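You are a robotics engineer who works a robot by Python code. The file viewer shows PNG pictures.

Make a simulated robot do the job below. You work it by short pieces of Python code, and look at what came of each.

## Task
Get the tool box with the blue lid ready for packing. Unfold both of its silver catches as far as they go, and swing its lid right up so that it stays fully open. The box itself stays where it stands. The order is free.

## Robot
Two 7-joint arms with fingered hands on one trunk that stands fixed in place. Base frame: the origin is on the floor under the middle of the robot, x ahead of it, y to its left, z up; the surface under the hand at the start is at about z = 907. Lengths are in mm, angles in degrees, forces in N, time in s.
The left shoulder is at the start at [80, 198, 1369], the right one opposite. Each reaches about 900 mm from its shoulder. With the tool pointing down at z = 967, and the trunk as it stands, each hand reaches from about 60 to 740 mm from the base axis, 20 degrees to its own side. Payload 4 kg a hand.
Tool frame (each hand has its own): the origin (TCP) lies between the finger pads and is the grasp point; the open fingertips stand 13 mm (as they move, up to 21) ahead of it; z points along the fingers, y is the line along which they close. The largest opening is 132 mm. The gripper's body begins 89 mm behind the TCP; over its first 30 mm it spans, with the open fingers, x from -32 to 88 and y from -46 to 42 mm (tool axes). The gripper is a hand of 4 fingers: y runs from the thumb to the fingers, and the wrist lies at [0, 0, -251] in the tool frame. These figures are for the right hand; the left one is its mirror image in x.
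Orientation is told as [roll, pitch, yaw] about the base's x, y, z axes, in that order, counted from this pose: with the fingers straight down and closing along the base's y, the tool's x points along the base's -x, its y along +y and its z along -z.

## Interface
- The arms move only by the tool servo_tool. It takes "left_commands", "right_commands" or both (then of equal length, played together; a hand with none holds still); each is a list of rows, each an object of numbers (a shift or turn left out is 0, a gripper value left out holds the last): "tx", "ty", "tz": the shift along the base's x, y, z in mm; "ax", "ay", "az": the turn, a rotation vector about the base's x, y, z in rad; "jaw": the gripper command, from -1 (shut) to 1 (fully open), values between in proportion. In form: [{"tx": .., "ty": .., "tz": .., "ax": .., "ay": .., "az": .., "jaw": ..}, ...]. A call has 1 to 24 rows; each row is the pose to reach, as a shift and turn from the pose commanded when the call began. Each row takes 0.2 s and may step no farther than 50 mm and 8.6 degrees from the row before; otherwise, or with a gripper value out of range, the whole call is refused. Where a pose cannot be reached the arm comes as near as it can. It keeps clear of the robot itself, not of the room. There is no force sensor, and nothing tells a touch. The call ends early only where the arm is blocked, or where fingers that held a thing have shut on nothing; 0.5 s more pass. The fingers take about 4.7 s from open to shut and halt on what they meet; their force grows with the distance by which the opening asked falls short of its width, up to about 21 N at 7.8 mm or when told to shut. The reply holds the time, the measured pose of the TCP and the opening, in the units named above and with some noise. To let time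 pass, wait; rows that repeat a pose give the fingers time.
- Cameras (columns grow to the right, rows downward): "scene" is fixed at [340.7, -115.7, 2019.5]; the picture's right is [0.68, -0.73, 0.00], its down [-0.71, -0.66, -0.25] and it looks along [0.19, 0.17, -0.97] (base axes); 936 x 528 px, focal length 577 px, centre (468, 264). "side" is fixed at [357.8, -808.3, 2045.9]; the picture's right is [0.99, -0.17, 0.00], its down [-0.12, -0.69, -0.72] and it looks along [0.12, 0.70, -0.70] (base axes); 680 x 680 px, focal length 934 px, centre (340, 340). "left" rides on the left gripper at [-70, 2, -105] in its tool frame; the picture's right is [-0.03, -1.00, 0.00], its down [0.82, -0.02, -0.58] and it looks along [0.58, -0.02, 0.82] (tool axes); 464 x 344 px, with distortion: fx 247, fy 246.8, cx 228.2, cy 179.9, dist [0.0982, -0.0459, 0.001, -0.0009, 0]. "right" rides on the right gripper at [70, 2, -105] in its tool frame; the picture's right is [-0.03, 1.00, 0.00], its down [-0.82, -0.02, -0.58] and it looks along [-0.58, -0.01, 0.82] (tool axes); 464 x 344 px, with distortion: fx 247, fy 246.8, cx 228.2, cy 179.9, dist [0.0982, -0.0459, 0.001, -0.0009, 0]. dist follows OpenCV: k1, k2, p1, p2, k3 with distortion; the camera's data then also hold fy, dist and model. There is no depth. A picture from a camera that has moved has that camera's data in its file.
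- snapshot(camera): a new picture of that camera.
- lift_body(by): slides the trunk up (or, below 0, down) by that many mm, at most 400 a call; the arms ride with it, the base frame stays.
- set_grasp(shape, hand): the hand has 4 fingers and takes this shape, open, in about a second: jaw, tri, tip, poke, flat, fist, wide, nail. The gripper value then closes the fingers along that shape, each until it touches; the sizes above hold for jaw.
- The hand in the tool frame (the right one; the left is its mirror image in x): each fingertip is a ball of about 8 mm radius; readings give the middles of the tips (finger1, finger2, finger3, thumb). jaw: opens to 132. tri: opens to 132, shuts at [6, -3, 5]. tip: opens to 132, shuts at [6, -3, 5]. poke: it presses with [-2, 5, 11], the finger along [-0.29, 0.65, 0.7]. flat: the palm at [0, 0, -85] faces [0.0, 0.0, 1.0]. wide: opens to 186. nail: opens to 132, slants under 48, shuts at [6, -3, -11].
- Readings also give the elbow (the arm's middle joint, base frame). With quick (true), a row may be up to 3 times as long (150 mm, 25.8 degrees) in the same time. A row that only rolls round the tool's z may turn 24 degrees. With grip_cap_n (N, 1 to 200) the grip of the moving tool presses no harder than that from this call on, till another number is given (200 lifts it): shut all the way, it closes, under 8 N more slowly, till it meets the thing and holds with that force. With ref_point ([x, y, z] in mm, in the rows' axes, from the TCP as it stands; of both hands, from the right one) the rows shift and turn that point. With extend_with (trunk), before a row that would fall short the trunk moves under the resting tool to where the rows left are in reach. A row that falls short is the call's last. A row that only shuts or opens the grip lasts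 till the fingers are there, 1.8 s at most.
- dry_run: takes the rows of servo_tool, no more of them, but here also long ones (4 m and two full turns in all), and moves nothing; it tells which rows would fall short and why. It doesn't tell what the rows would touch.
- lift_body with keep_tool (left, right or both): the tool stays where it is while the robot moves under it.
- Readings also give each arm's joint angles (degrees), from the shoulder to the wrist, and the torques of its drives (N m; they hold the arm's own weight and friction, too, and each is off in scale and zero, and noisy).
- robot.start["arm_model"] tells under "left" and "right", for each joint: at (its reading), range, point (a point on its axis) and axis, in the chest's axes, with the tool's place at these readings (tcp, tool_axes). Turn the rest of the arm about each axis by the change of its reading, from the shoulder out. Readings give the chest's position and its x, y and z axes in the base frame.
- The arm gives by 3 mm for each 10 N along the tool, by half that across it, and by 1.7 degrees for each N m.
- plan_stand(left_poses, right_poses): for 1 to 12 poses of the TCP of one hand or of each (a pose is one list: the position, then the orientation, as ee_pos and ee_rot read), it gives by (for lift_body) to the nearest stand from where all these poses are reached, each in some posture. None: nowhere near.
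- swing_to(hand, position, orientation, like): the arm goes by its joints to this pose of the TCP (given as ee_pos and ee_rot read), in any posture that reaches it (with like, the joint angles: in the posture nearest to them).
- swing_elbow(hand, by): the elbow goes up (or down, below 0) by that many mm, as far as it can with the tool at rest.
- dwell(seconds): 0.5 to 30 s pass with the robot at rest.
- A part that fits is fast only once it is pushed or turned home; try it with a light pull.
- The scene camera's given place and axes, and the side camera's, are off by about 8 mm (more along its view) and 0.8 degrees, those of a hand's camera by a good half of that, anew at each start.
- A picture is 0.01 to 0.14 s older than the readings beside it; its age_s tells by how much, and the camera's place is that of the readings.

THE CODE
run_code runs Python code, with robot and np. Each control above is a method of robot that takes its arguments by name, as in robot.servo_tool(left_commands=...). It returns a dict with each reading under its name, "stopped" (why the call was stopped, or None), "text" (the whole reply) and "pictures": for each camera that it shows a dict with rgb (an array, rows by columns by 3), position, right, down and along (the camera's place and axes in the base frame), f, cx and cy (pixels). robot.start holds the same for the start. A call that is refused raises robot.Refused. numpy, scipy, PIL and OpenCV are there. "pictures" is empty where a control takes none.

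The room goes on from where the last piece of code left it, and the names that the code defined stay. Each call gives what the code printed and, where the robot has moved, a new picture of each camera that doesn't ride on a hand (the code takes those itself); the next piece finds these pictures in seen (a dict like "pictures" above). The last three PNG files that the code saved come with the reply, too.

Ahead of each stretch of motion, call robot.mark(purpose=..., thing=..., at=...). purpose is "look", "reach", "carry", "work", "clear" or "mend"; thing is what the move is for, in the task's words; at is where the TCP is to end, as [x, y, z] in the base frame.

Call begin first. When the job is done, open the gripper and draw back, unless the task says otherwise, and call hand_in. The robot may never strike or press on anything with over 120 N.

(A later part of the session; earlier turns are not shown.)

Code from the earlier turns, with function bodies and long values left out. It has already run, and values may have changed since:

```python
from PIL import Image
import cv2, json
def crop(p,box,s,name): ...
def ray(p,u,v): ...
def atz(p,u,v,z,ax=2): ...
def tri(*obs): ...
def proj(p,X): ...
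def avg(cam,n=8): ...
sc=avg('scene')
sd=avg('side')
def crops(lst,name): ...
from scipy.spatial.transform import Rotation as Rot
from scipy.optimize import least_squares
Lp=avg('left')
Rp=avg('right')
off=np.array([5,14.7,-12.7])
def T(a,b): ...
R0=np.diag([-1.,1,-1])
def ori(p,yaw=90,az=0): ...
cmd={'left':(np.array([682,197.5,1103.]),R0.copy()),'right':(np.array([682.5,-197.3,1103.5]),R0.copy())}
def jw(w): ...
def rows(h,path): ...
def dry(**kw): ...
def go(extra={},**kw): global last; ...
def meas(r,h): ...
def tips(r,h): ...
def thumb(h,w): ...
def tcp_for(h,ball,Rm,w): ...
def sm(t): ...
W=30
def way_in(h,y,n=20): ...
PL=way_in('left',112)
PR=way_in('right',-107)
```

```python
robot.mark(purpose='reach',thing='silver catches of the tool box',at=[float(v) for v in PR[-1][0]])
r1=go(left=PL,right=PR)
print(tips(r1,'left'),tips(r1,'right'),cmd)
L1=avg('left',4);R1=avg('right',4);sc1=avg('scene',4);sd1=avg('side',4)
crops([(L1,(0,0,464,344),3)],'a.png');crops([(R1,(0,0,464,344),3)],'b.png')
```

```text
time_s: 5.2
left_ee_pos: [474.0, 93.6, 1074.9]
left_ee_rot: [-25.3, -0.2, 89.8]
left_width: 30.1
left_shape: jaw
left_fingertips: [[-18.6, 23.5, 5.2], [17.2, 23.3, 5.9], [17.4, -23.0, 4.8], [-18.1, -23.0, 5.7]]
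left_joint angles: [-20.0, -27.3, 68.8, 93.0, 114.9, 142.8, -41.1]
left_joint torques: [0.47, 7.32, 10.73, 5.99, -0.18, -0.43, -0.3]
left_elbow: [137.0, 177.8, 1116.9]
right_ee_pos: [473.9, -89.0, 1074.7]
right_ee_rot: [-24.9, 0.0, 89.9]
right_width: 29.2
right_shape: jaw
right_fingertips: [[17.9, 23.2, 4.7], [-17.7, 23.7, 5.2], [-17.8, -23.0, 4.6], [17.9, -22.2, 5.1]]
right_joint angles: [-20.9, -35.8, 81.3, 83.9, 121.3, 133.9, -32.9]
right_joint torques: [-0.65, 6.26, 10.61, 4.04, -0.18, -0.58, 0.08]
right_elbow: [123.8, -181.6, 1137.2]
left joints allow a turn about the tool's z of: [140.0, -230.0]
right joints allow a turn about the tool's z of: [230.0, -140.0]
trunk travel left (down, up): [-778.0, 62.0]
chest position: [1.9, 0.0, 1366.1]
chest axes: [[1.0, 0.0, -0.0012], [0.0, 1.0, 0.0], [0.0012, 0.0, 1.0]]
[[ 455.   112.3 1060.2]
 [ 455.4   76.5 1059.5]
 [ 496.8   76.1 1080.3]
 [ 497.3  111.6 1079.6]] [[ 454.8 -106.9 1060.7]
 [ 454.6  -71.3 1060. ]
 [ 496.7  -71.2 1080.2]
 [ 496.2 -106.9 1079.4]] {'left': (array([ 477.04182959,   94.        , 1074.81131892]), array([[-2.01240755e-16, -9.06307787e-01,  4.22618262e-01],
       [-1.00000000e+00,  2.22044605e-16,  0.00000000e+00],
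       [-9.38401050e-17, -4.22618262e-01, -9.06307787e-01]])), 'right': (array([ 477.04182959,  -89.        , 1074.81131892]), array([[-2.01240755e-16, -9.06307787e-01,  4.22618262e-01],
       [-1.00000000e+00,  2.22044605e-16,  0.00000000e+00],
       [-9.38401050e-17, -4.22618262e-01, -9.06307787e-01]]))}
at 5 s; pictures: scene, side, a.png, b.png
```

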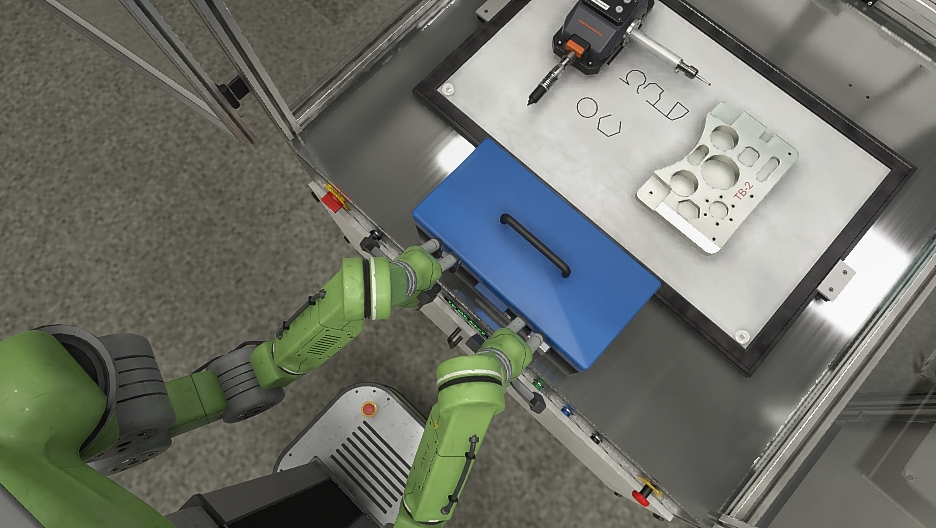

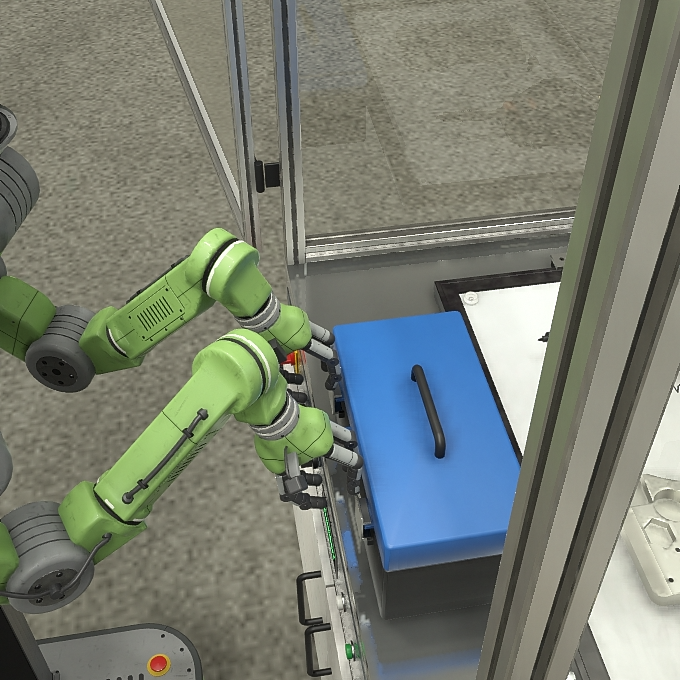

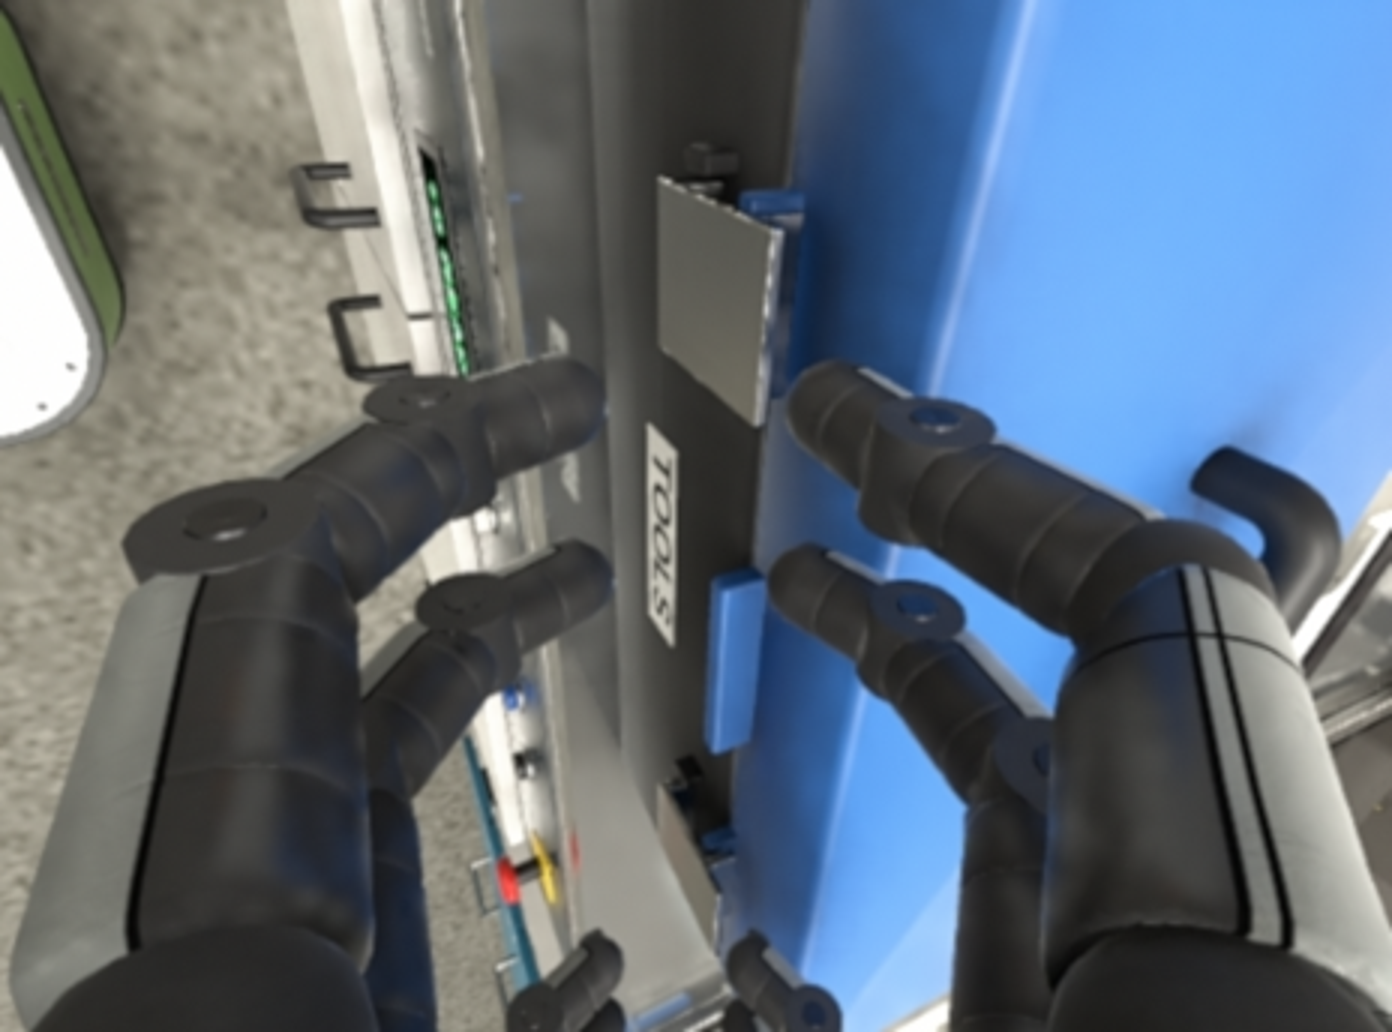

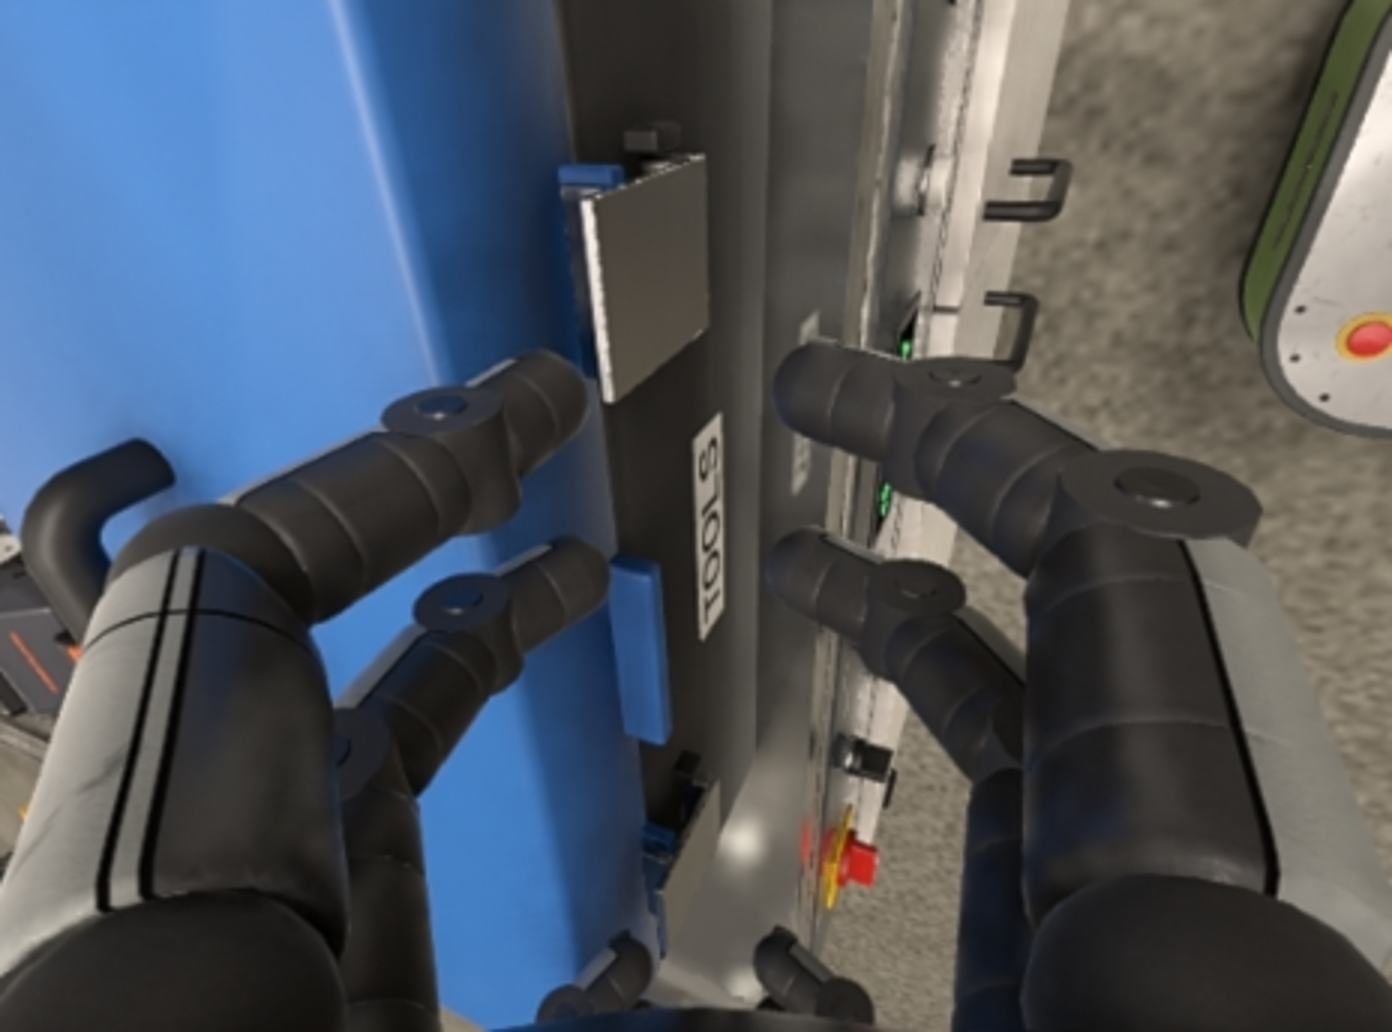

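```python
def avg(cam,n=8):
    ps=[robot.snapshot(camera=cam)['pictures'][cam] for i in range(n)]
    p=dict(ps[-1]);p['rgb']=np.mean([q['rgb'] for q in ps],0).astype(np.uint8)
    for k in('position','right','down','along'):p[k]=np.mean([q[k] for q in ps],0)
    return p
L1=avg('left');R1=avg('right')
def gam(p,g=0.6):
    q=dict(p);q['rgb']=(255*(p['rgb']/255.)**g).astype(np.uint8);return q
crops([(gam(L1),(205,40,285,150),10),(gam(R1),(170,35,250,145),10)],'a.png')
crops([(gam(L1),(200,180,290,344),8),(gam(R1),(190,175,280,339),8)],'b.png')
crops([(sc1,(400,125,675,385),4),(sd1,(320,300,540,630),3.2)],'c.png')
def toolcam(p,r,h):
    t,Rm=meas(r,h);q=dict(p);q['position']=Rm.T@(p['position']-t)
    for k in('right','down','along'):q[k]=Rm.T@p[k]
    return q
q=toolcam(R1,r1,'right');print(q['position'])
for n,u,v,x in [('thumb tip',543,395,18),('thumb dip',441,405,28),('f tip',820,388,18),('f dip',955,375,28),('f pip',1158,484,30),('f3 tip',572,570,-18),('f3 dip',460,597,-8),('f3 pip',325,750,-6)]:
    print(n,atz(q,u/3,v/3,x,0).round(1))
q=toolcam(Rp,robot.start,'right')
for n,u,v,x in [('tip',1072,278,18),('dip',1015,283,28),('f tip',1693,255,18),('f dip',1743,257,28),('f pip',1795,338,30)]:
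    print('open',n,atz(q,(u-928)/2,v/2,x,0).round(1))
```

```text
[  69.28070331    2.14074331 -105.06803209]
thumb tip [ 18.  -23.   10.3]
thumb dip [ 28.  -30.9 -14.9]
f tip [18.  23.  10.6]
f dip [28.  37.4 -9.1]
f pip [ 30.   46.8 -41.5]
f3 tip [-18.  -22.2   9.2]
f3 dip [ -8.  -36.8 -10.5]
f3 pip [ -6.  -44.9 -42.5]
open tip [ 18.  -75.2   7.3]
open dip [ 28.  -70.3 -15.7]
open f tip [18.  75.1 11.9]
open f dip [ 28.   69.4 -11.8]
open f pip [ 30.   57.9 -43.3]
at 5 s; pictures: a.png, b.png, c.png
```

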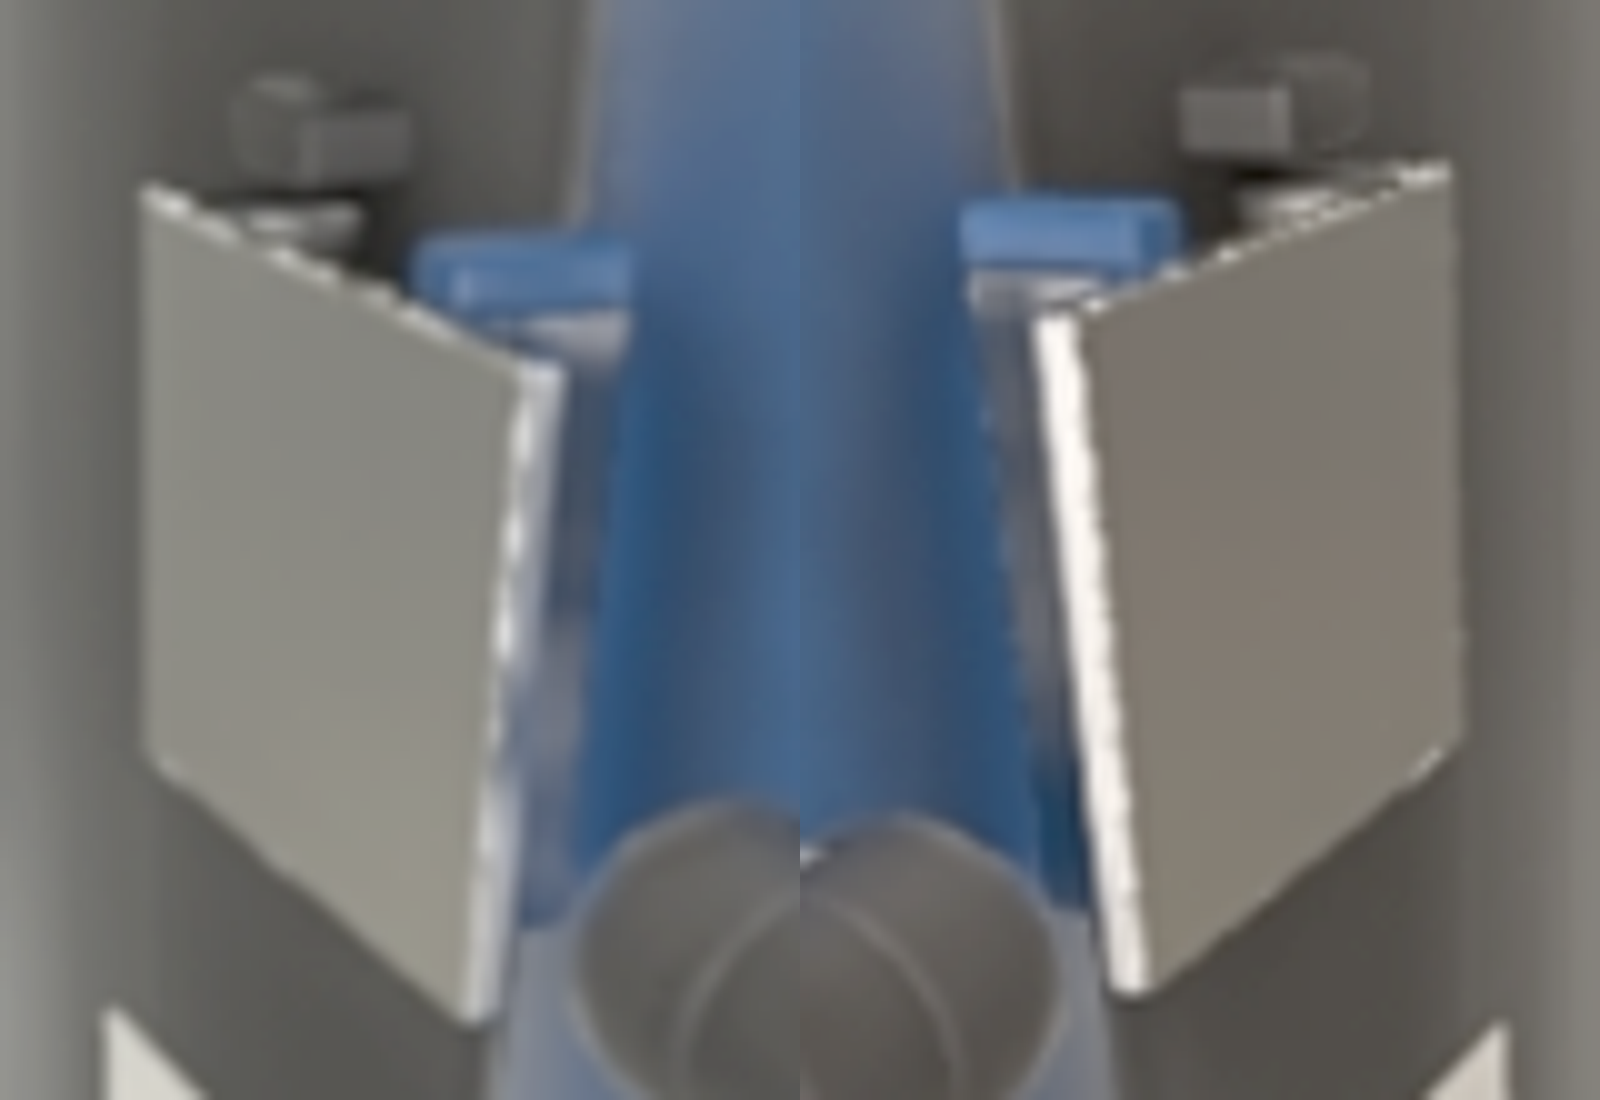

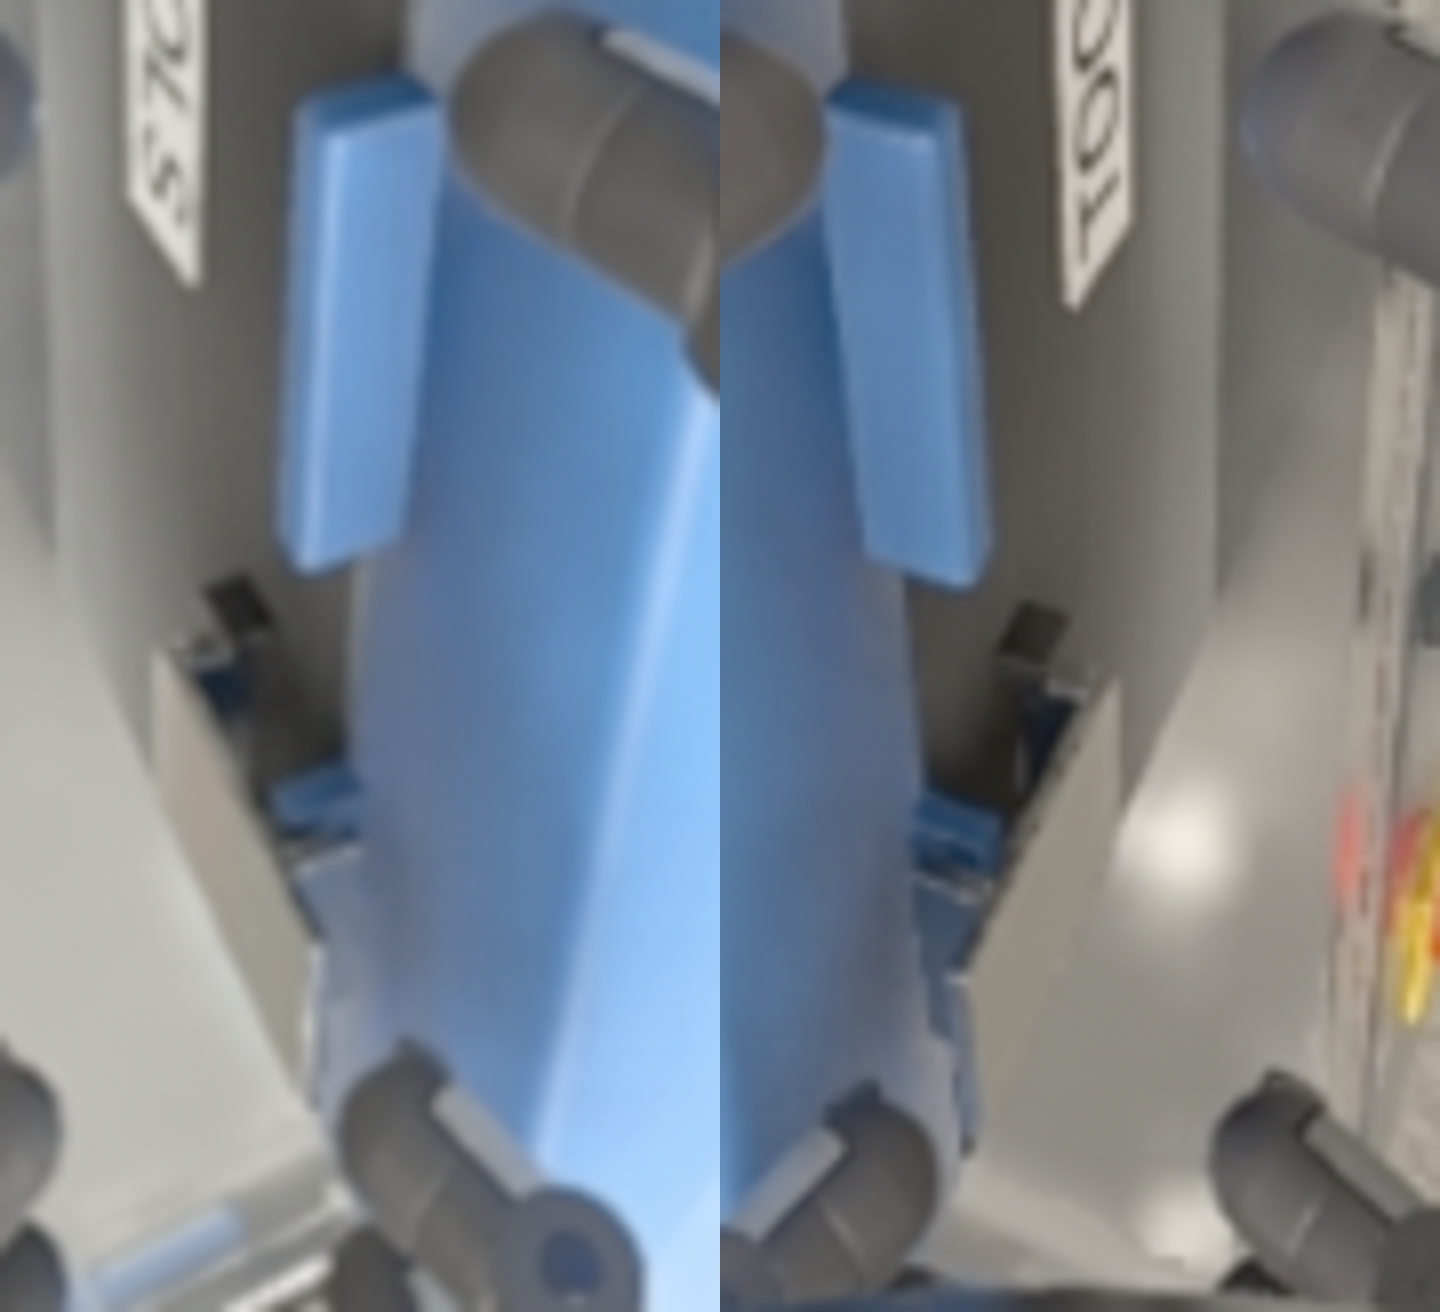

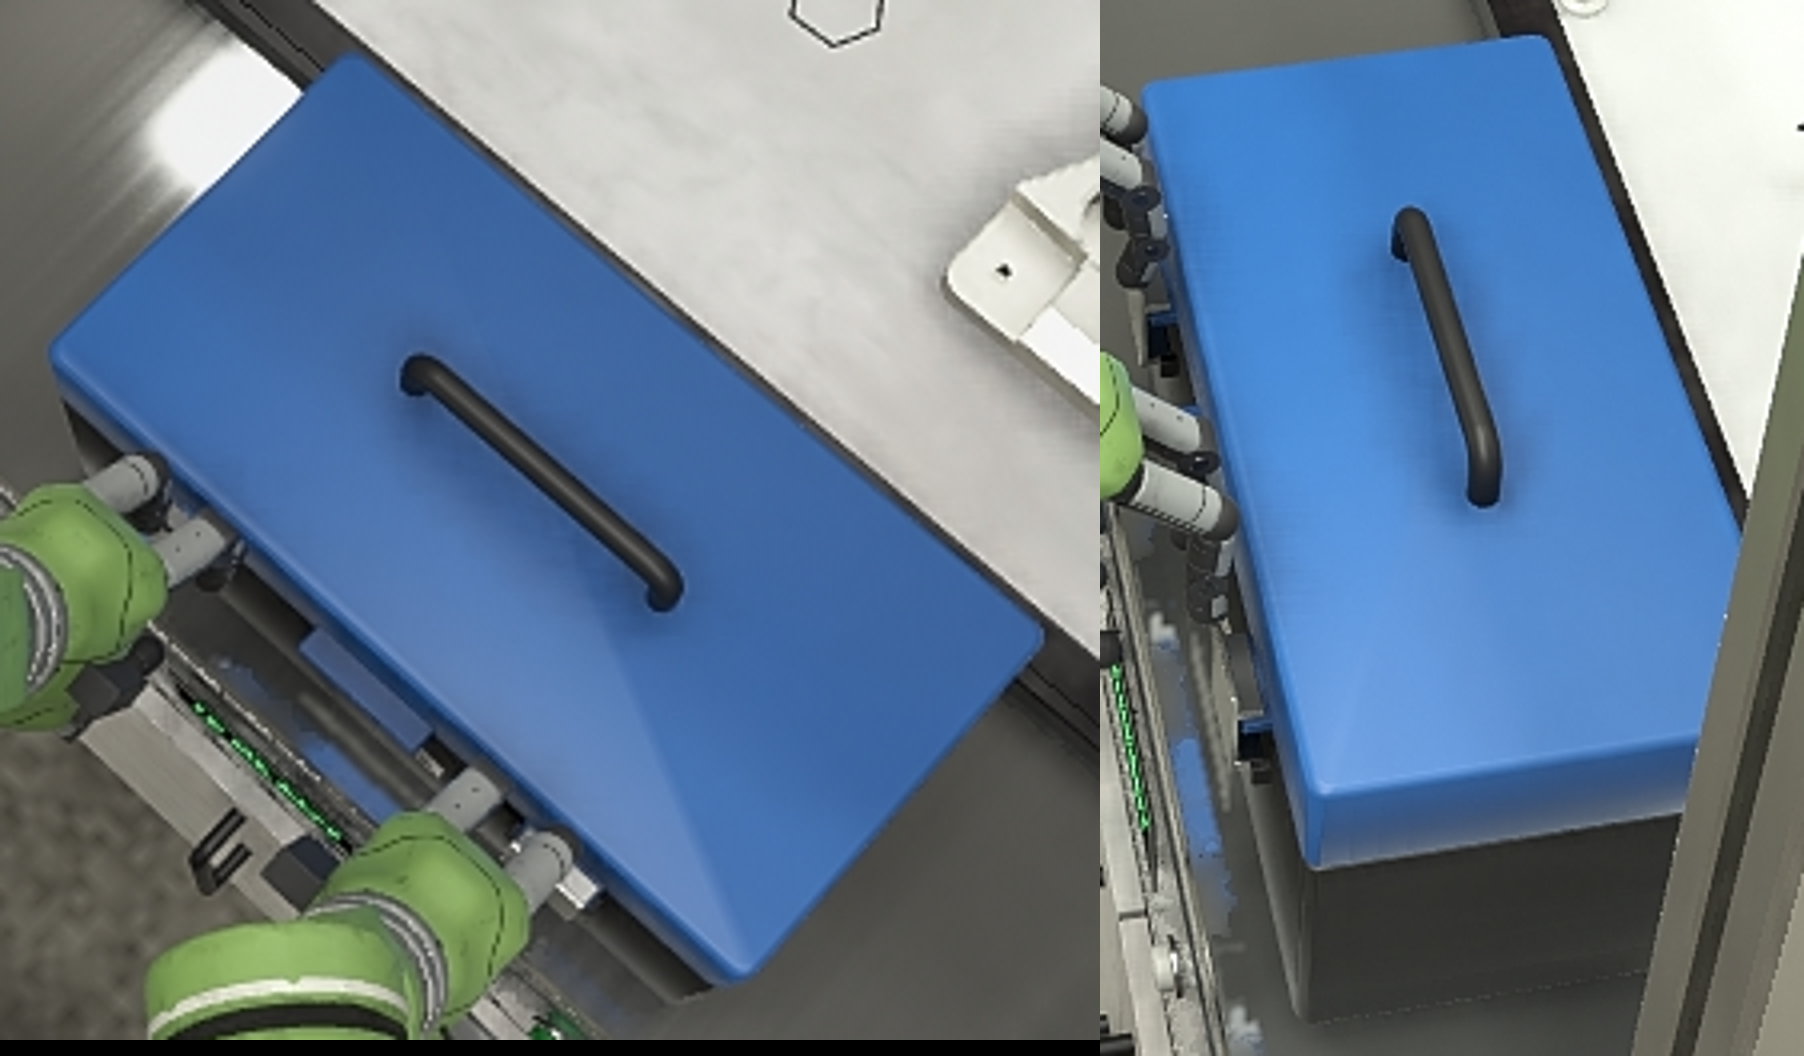

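```python
par0=dict(xf=523,yc=2,yaw=0,xp=-16,cy=109,hw=19.5,zt=1050,zb=1001,tw=34,tp=-13,tz=1042,tzb=1036,hl=198,dep=196,ztop=1078,zr=1033,px=-7,pz=1003,pw=24)
names=list(par0)
def BP(q,x,y,z):
    a=np.radians(q['yaw']);return np.array([q['xf']+x*np.cos(a)-y*np.sin(a),q['yc']+x*np.sin(a)+y*np.cos(a),z])
cat=lambda s,o,t:(lambda q:BP(q,q['xp'],s*(q['cy']+o*q['hw']),q['zt'] if t else q['zb']))
catm=lambda s,o:(lambda q:BP(q,q['xp']+1,s*(q['cy']+o*(q['hw']-.7)),q['zt']))
tab=lambda s,o,t=1:(lambda q:BP(q,q['tp']*o,s*q['tw'],q['tz'] if t else q['tzb']))
lid=lambda b,s,t=1:(lambda q:BP(q,q['dep']*b,s*q['hl'],q['ztop']-1.5 if t else q['zr']))
piv=lambda s:(lambda q:BP(q,q['px'],s*(q['cy']+q['pw']),q['pz']))
fx=lambda X:(lambda q:X)
t0L,t0R,t1L,t1R=tips(robot.start,'left'),tips(robot.start,'right'),tips(r1,'left'),tips(r1,'right')
obs=[]
def add(cam,p,l):
    for f,u,v,s in l: obs.append((cam,p,f,u,v,s))
add('left',L1,[(cat(1,1,1),257.2,76.8,.5),(cat(1,-1,1),251.2,142.5,.5),(cat(1,1,0),219.3,58.5,.5),(cat(1,-1,0),219.8,115.5,.5),(piv(1),232.5,51.5,.7),(tab(1,1),241.5,196.9,.7),(tab(-1,1),237.9,251.9,.7),(tab(-1,0),250.25,247.5,.7),(tab(1,0),255.6,192.75,1),(tab(1,1,0),237.5,192.9,.7),(cat(-1,-1,0),219.4,261,.7),(cat(-1,-1,1),238.75,298.1,.7),(fx(t1R[2]),249.6,320.6,1.5),(fx(t1L[3]),278.5,136.5,1.5),(fx(t1L[2]),270,195.3,1.5),(fx(t1L[0]),557/3,406/3,1.5),(fx(t1L[1]),572/3,581/3,1.5)])
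add('right',R1,[(cat(-1,1,1),197.8,66.5,.5),(cat(-1,-1,1),204.8,134.5,.5),(cat(-1,1,0),235.2,51.2,.5),(cat(-1,-1,0),236.2,108.8,.5),(piv(-1),222.5,44.5,.7),(tab(-1,1),216,192.5,.7),(tab(1,1),221,248.5,.7),(tab(1,0),208.1,244.4,.7),(tab(-1,0),202.5,188.5,1),(tab(-1,1,0),219.75,187.9,.7),(cat(1,-1,0),239.75,260,.7),(cat(1,-1,1),221,296.9,.7),(fx(t1L[2]),209.75,320,1.5),(fx(t1L[1]),258.75,319.4,1.5),(fx(t1R[3]),180,132.5,1.5),(fx(t1R[1]),269,190,1.5),(fx(t1R[2]),569/3,574/3,1.5),(fx(t1R[0]),822/3,388/3,1.5)])
add('left',Lp,[(lid(0,1),447/2,590/2,1.5),(lid(1,1,0),457/2,126/2,2)])
add('right',Rp,[(lid(1,-1),(1382-928)/2,384/2,1.5)])
add('scene',sc,[(lid(0,1),400+45/4,125+352/4,.7),(lid(1,1),400+350/4,125+48/4,.7),(lid(1,-1),400+1050/4,125+630/4,.7),(lid(0,-1),400+745/4,125+972/4,1),(catm(1,1),433.1,249.3,.4),(catm(1,-1),448.9,263.8,.4),(catm(-1,1),545,351.6,.4),(catm(-1,-1),528.1,336.3,.4),(cat(1,-1,0),420+475/16,230+655/16,.5),(cat(-1,1,0),515+435/16,318+595/16,.5),(tab(-1,0),465+608/14,270+525/14,.5),(fx(t0L[2]),499.3,179.5,.7),(fx(t0L[3]),513.8,165.5,.7),(fx(t0R[0]),608.5,273.3,.7),(fx(t0R[1]),622.5,257.8,.7)])
add('side',sd,[(lid(0,1),320+41/3.2,300+83/3.2,.7),(lid(1,1),320+448/3.2,300+33/3.2,.7),(lid(0,-1),320+215/3.2,300+802/3.2,1),(lid(0,-1,0),320+213/3.2,300+870/3.2,.7),(catm(1,1),328.6,372.7,.4),(catm(1,-1),332.9,391.4,.4),(catm(-1,1),361.6,518.6,.4),(cat(1,-1,0),315+248/14,360+760/14,.6),(fx(t0L[2]),438,338.5,.8),(fx(t0L[3]),462.5,335.5,.8),(fx(t1L[3]),330.9,384.4,.8),(fx(t1R[3]),353.4,488.4,.8),(lambda q:BP(q,3,-q['hl']+3,907),320+205/3.2,300+1023/3.2,2),(lambda q:BP(q,q['px'],q['cy']-q['pw'],q['pz']),315+345/14,360+775/14,1.5)])
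cams=['left','right','scene','side']
def corr(p,e):
    B=np.array([p['right'],p['down'],p['along']]).T;B2=B@Rot.from_rotvec(np.radians(e[3:])).as_matrix()
    q=dict(p);q['position']=p['position']+B@e[:3];q['right'],q['down'],q['along']=B2.T;return q
def res(x):
    q=dict(zip(names,x));E=x[len(names):].reshape(4,6);r=[]
    for cam,p,f,u,v,s in obs: r+=list((proj(corr(p,E[cams.index(cam)]),f(q))-[u,v])/s)
    for i in range(4): r+=list(E[i]/(np.array([3,3,4,.35,.35,.35]) if i<2 else np.array([6,6,10,.6,.6,.6])))
    r.append((q['pw']-24)/3)
    return np.array(r)
sol=least_squares(res,np.r_[[par0[n] for n in names],np.zeros(24)])
Q=dict(zip(names,sol.x));E=dict(zip(cams,sol.x[len(names):].reshape(4,6)))
sdv=np.sqrt(np.diag(np.linalg.inv(sol.jac.T@sol.jac)))
for n,s in zip(names,sdv):print(n,round(Q[n],1),round(s,1))
print({k:v.round(2) for k,v in E.items()},np.sqrt(np.mean(sol.fun**2)),np.abs(sol.fun).max())
Lc=corr(Lp,E['left'])
for n,u,v in [('hinge low',200+785/6,20+195/6),('lid rear bottom',200+785/6,20+262/6),('line',200+785/6,20+322/6),('top',200+785/6,20+400/6)]:
    print(n,[atz(Lc,u,v,x,0).round(1) for x in (716,720,724)])
```

```text
xf 519.0 0.4
yc 1.0 0.3
yaw -0.0 0.1
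xp -18.3 0.4
cy 112.9 0.3
hw 19.7 0.1
zt 1049.6 0.5
zb 999.7 0.7
tw 35.0 0.3
tp -14.3 0.4
tz 1034.8 0.5
tzb 1028.4 0.8
hl 200.2 0.5
dep 200.9 0.8
ztop 1078.6 0.9
zr 1026.1 1.9
px -9.0 1.7
pz 1000.3 3.3
pw 23.4 0.6
{'left': array([-1.31, -3.44, -5.64, -0.84,  0.04,  0.25]), 'right': array([ 1.27,  2.36, -4.74, -0.12, -0.3 ,  0.58]), 'scene': array([ -0.76,  -1.63, -14.56,   0.2 ,  -0.49,   0.16]), 'side': array([ 1.160e+01, -2.630e+00, -1.548e+01, -1.000e-02, -5.700e-01,
        7.100e-01])} 1.7286790105314482 17.947583879671782
hinge low [array([716. , 103.3, 948.6]), array([720. , 112.6, 973.8]), array([724., 122., 999.])]
lid rear bottom [array([716. , 118.9, 996.6]), array([ 720. ,  126.8, 1017.2]), array([ 724. ,  134.6, 1037.8])]
line [array([ 716. ,  129.1, 1028. ]), array([ 720. ,  136. , 1045.5]), array([ 724. ,  142.8, 1063.1])]
top [array([ 716. ,  139.1, 1058.6]), array([ 720. ,  145. , 1073.2]), array([ 724. ,  150.9, 1087.7])]
at 5 s; pictures: none, as the robot has not moved
```

```python
r=sol.fun[:2*len(obs)].reshape(-1,2)
for o,e in zip(obs,r):
    if np.abs(e).max()>2.5:print(o[0],o[3],o[4],e.round(1))
sol=least_squares(res,sol.x,loss='cauchy',f_scale=2)
Q=dict(zip(names,sol.x));E=dict(zip(cams,sol.x[len(names):].reshape(4,6)))
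print({n:round(Q[n],1) for n in names});print({k:v.round(2) for k,v in E.items()})
r=sol.fun[:2*len(obs)].reshape(-1,2)
for o,e in zip(obs,r):
    if np.abs(e).max()>2:print(o[0],o[3],o[4],e.round(1))
sdc=corr(sd,E['side'])
y=Q['yc']+Q['cy']-Q['hw']
for n,u,v,yy in [('lip',250,440,y),('hook in top',375,488,y),('hook out top',275,492,y),('bottom',248,760,y),('foot top out',268,720,y),('foot top in',335,720,y),('brk top out',338,745,y-4),('brk bot out',338,810,y-4),('brk bot in',418,805,y-4),('ledge top',298,560,y-2)]:
    print(n,atz(sdc,315+u/14,360+v/14,yy,1).round(1))
Lc=corr(Lp,E['left'])
for n,u,v in [('hinge low',200+785/6,20+195/6),('lid rear bottom',200+785/6,20+262/6),('line',200+785/6,20+322/6),('top',200+785/6,20+400/6)]:
    print(n,[atz(Lc,u,v,x,0).round(1) for x in (716,720,724)])
```

```text
side 330.9 384.4 [ -4.1 -17.9]
side 353.4 488.4 [1.4 2.9]
{'xf': np.float64(519.7), 'yc': np.float64(0.3), 'yaw': np.float64(0.1), 'xp': np.float64(-17.9), 'cy': np.float64(112.2), 'hw': np.float64(19.7), 'zt': np.float64(1047.5), 'zb': np.float64(997.5), 'tw': np.float64(34.8), 'tp': np.float64(-14.2), 'tz': np.float64(1033.5), 'tzb': np.float64(1027.0), 'hl': np.float64(199.8), 'dep': np.float64(200.2), 'ztop': np.float64(1075.9), 'zr': np.float64(1025.7), 'px': np.float64(-8.1), 'pz': np.float64(997.1), 'pw': np.float64(23.5)}
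{'left': array([-1.57, -3.19, -3.11, -0.73,  0.11,  0.14]), 'right': array([ 1.19,  2.12, -3.71,  0.16, -0.32,  0.52]), 'scene': array([-1.14, -1.26, -8.25,  0.2 , -0.41, -0.02]), 'side': array([ 2.95,  0.88, -3.15, -0.02, -0.19,  0.13])}
scene 586.25 368.0 [-0.6  2.7]
scene 622.5 257.8 [ 2.  -0.2]
side 330.9 384.4 [ -5.  -21.3]
lip [ 502.5   92.8 1047.7]
hook in top [ 515.6   92.8 1037.8]
hook out top [ 505.1   92.8 1039.2]
bottom [501.8  92.8 997.6]
foot top out [ 504.    92.8 1003.6]
foot top in [ 511.2   92.8 1002.1]
brk top out [ 510.9   88.8 1002.7]
brk bot out [510.8  88.8 992.2]
brk bot in [519.4  88.8 991.3]
ledge top [ 507.1   90.8 1030.5]
hinge low [array([716. , 105.7, 952.6]), array([720. , 115.2, 978.3]), array([ 724. ,  124.7, 1004. ])]
lid rear bottom [array([ 716. ,  121.2, 1000.2]), array([ 720. ,  129.2, 1021.1]), array([ 724. ,  137.1, 1041.9])]
line [array([ 716. ,  131.3, 1031.1]), array([ 720. ,  138.2, 1048.9]), array([ 724. ,  145.2, 1066.6])]
top [array([ 716. ,  141.1, 1061.1]), array([ 720. ,  147.1, 1075.9]), array([ 724. ,  153. , 1090.6])]
at 5 s; pictures: none, as the robot has not moved
```

```python
bias={'left':np.array([3.,0.3,0]),'right':np.array([3.2,0,0])}
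Y={'left':112.5,'right':-112}
def pose(h,x,z,p,w=W,y=None): return (tcp_for(h,(x,Y[h] if y is None else y,z),ori(p),w)+bias[h],ori(p),w)
def ins(h,y0):
    pts=[(498,1079,28),(501,1076,34),(505,1071,40),(508.5,1065,44),(510.5,1058,46),(511,1052,46),(510.5,1048,46)]
    return [pose(h,x,z,p,y=y0+(Y[h]-y0)*min(1,(i+1)/4)) for i,(x,z,p) in enumerate(pts)]
PL=ins('left',112);PR=ins('right',-107)
robot.mark(purpose='reach',thing='silver catches',at=[float(v) for v in PR[-1][0]])
r2=go(left=PL,right=PR)
print(tips(r2,'left'),tips(r2,'right'))
L2=avg('left',4);R2=avg('right',4);sd2=avg('side',4)
crops([(gam(L2),(140,40,360,260),4),(gam(R2),(100,40,320,260),4)],'a.png')
crops([(sd2,(290,350,400,570),6)],'b.png')
```

```text
time_s: 6.9
left_ee_pos: [490.8, 95.3, 1036.7]
left_ee_rot: [-46.0, 0.0, 89.9]
left_width: 30.9
left_shape: jaw
left_fingertips: [[-18.6, 23.5, 5.2], [17.2, 23.3, 5.9], [17.4, -23.0, 4.8], [-17.7, -25.0, 5.9]]
left_joint angles: [-24.1, -29.1, 38.9, 116.3, 132.2, 99.9, -11.4]
left_joint torques: [0.09, 4.2, 7.73, 6.75, -0.06, -0.57, -0.19]
left_elbow: [64.5, 205.1, 1062.2]
right_ee_pos: [490.1, -93.0, 1037.7]
right_ee_rot: [-45.8, -0.2, 89.8]
right_width: 29.4
right_shape: jaw
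right_fingertips: [[17.9, 23.2, 4.7], [-17.7, 23.7, 5.2], [-17.8, -23.0, 4.6], [17.8, -24.3, 5.2]]
right_joint angles: [-24.4, -39.0, 54.0, 106.5, 134.0, 94.3, -7.0]
right_joint torques: [-0.51, 2.59, 8.11, 4.44, -0.13, -0.81, 0.05]
right_elbow: [53.7, -208.1, 1081.3]
left joints allow a turn about the tool's z of: [170.0, -180.0]
right joints allow a turn about the tool's z of: [180.0, -170.0]
trunk travel left (down, up): [-778.0, 62.0]
chest position: [1.7, 0.0, 1366.2]
chest axes: [[1.0, 0.0, -0.001], [0.0, 1.0, 0.0], [0.001, 0.0, 1.0]]
[[ 478.2  113.9 1016.2]
 [ 478.8   78.1 1015.8]
 [ 510.2   77.9 1049.9]
 [ 512.4  113.  1050.6]] [[ 477.2 -110.8 1017.7]
 [ 477.4  -75.2 1017.1]
 [ 509.5  -75.3 1051. ]
 [ 510.7 -110.9 1051.4]]
at 7 s; pictures: scene, side, a.png, b.png
```

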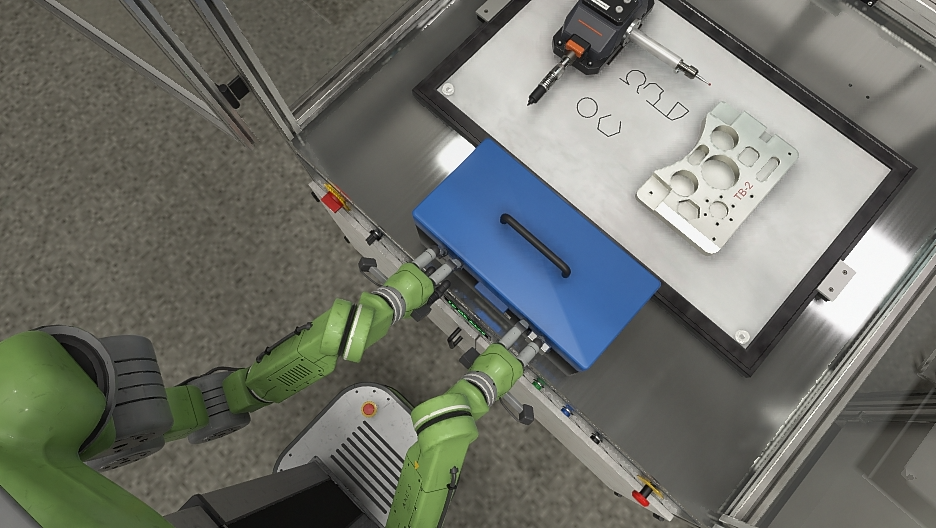

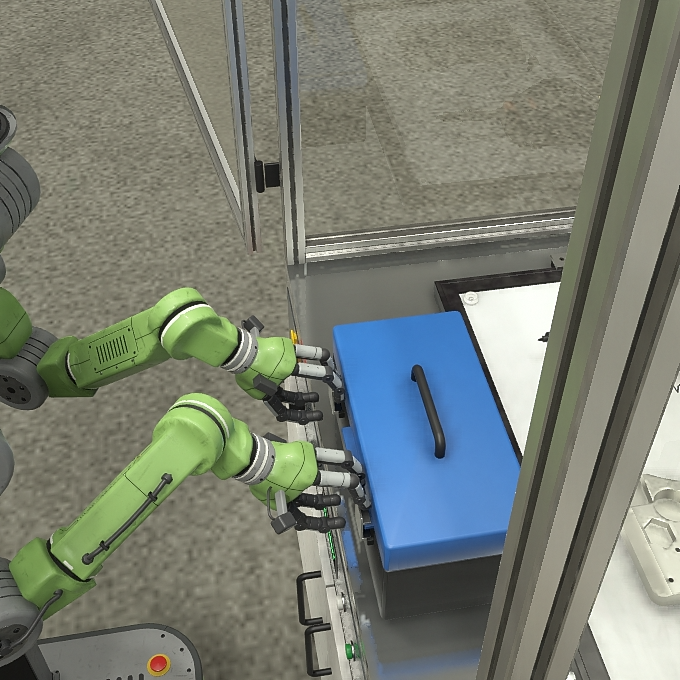

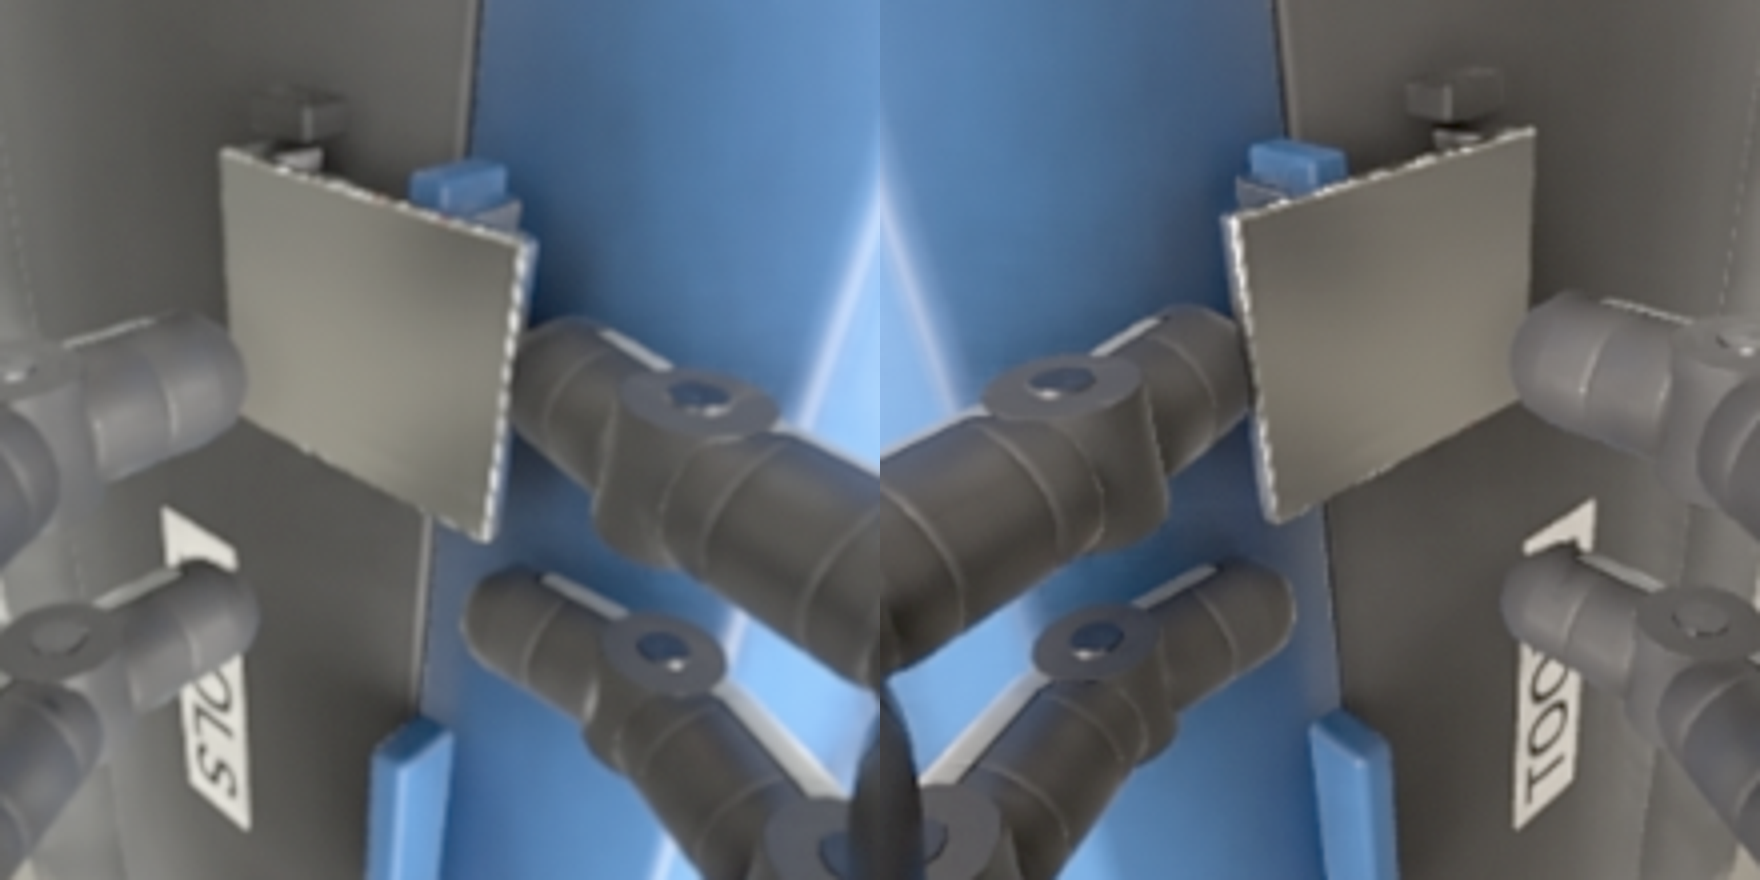

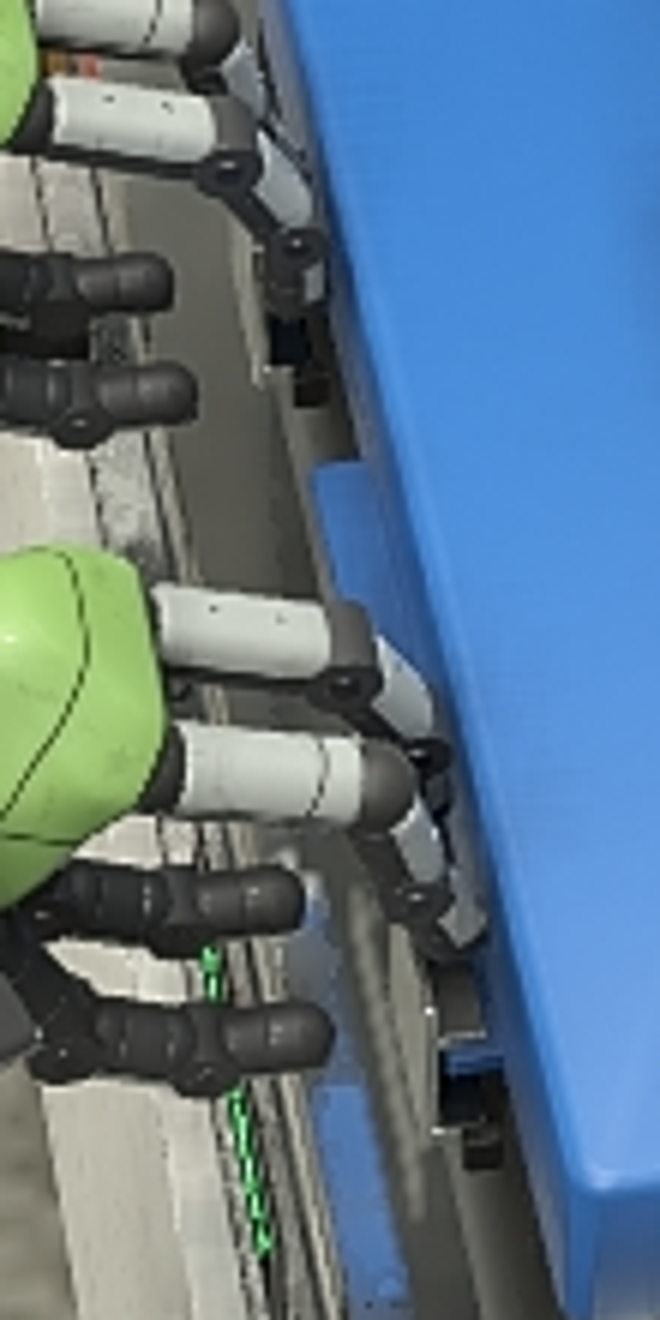

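```python
bias={'left':np.array([3.2,0,-1.2]),'right':np.array([3.6,-0.3,-1.8])}
PX,PZ=511.5,997.5
def arc(h,a,r=49,p=46):
    a=np.radians(a);return pose(h,PX-r*np.sin(a),PZ+r*np.cos(a),p)
PL=[arc('left',a) for a in (4,8,12,17,22,28,34,40)]
robot.mark(purpose='work',thing='left silver catch',at=[float(v) for v in PL[-1][0]])
r3=go(left=PL)
print(tips(r3,'left'),tips(r3,'right'))
def look(n=3):
    global Lx,Rx,sdx,scx
    Lx=avg('left',n);Rx=avg('right',n);sdx=avg('side',n);scx=avg('scene',n)
    crops([(gam(Lx),(130,20,390,260),3.5),(gam(Rx),(70,20,330,260),3.5)],'a.png')
    crops([(sdx,(270,350,410,590),5),(scx,(390,200,630,400),4)],'b.png')
look()
```

```text
time_s: 8.8
left_ee_pos: [460.8, 95.3, 1020.9]
left_ee_rot: [-46.0, 0.1, 89.9]
left_width: 31.4
left_shape: jaw
left_fingertips: [[-18.6, 23.5, 5.2], [17.2, 23.3, 5.9], [17.4, -23.0, 4.8], [-18.1, -23.2, 4.6]]
left_joint angles: [-27.4, -34.0, 36.3, 120.8, 131.0, 97.1, -6.4]
left_joint torques: [0.0, 4.02, 7.95, 7.37, -0.33, -1.0, -0.24]
left_elbow: [33.2, 220.0, 1059.8]
right_ee_pos: [490.2, -93.0, 1037.6]
right_ee_rot: [-45.8, -0.1, 89.8]
right_width: 29.5
right_shape: jaw
right_fingertips: [[17.9, 23.2, 4.7], [-17.7, 23.7, 5.2], [-17.8, -23.0, 4.6], [18.4, -23.4, 5.4]]
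right_joint angles: [-24.4, -39.0, 54.1, 106.4, 134.0, 94.3, -7.2]
right_joint torques: [-0.33, 2.49, 7.97, 4.25, -0.02, -0.48, 0.08]
right_elbow: [53.7, -208.1, 1081.3]
left joints allow a turn about the tool's z of: [180.0, -180.0]
trunk travel left (down, up): [-778.0, 62.0]
chest position: [1.5, 0.2, 1366.1]
chest axes: [[1.0, 0.0, -0.0009], [0.0, 1.0, -0.0001], [0.0009, 0.0001, 1.0]]
[[ 448.2  113.9 1000.4]
 [ 448.8   78.1 1000.1]
 [ 480.2   77.9 1034.1]
 [ 480.3  113.4 1034.4]] [[ 477.3 -110.8 1017.7]
 [ 477.5  -75.2 1017. ]
 [ 509.6  -75.3 1050.9]
 [ 510.3 -111.5 1050.6]]
at 9 s; pictures: scene, side, a.png, b.png
```

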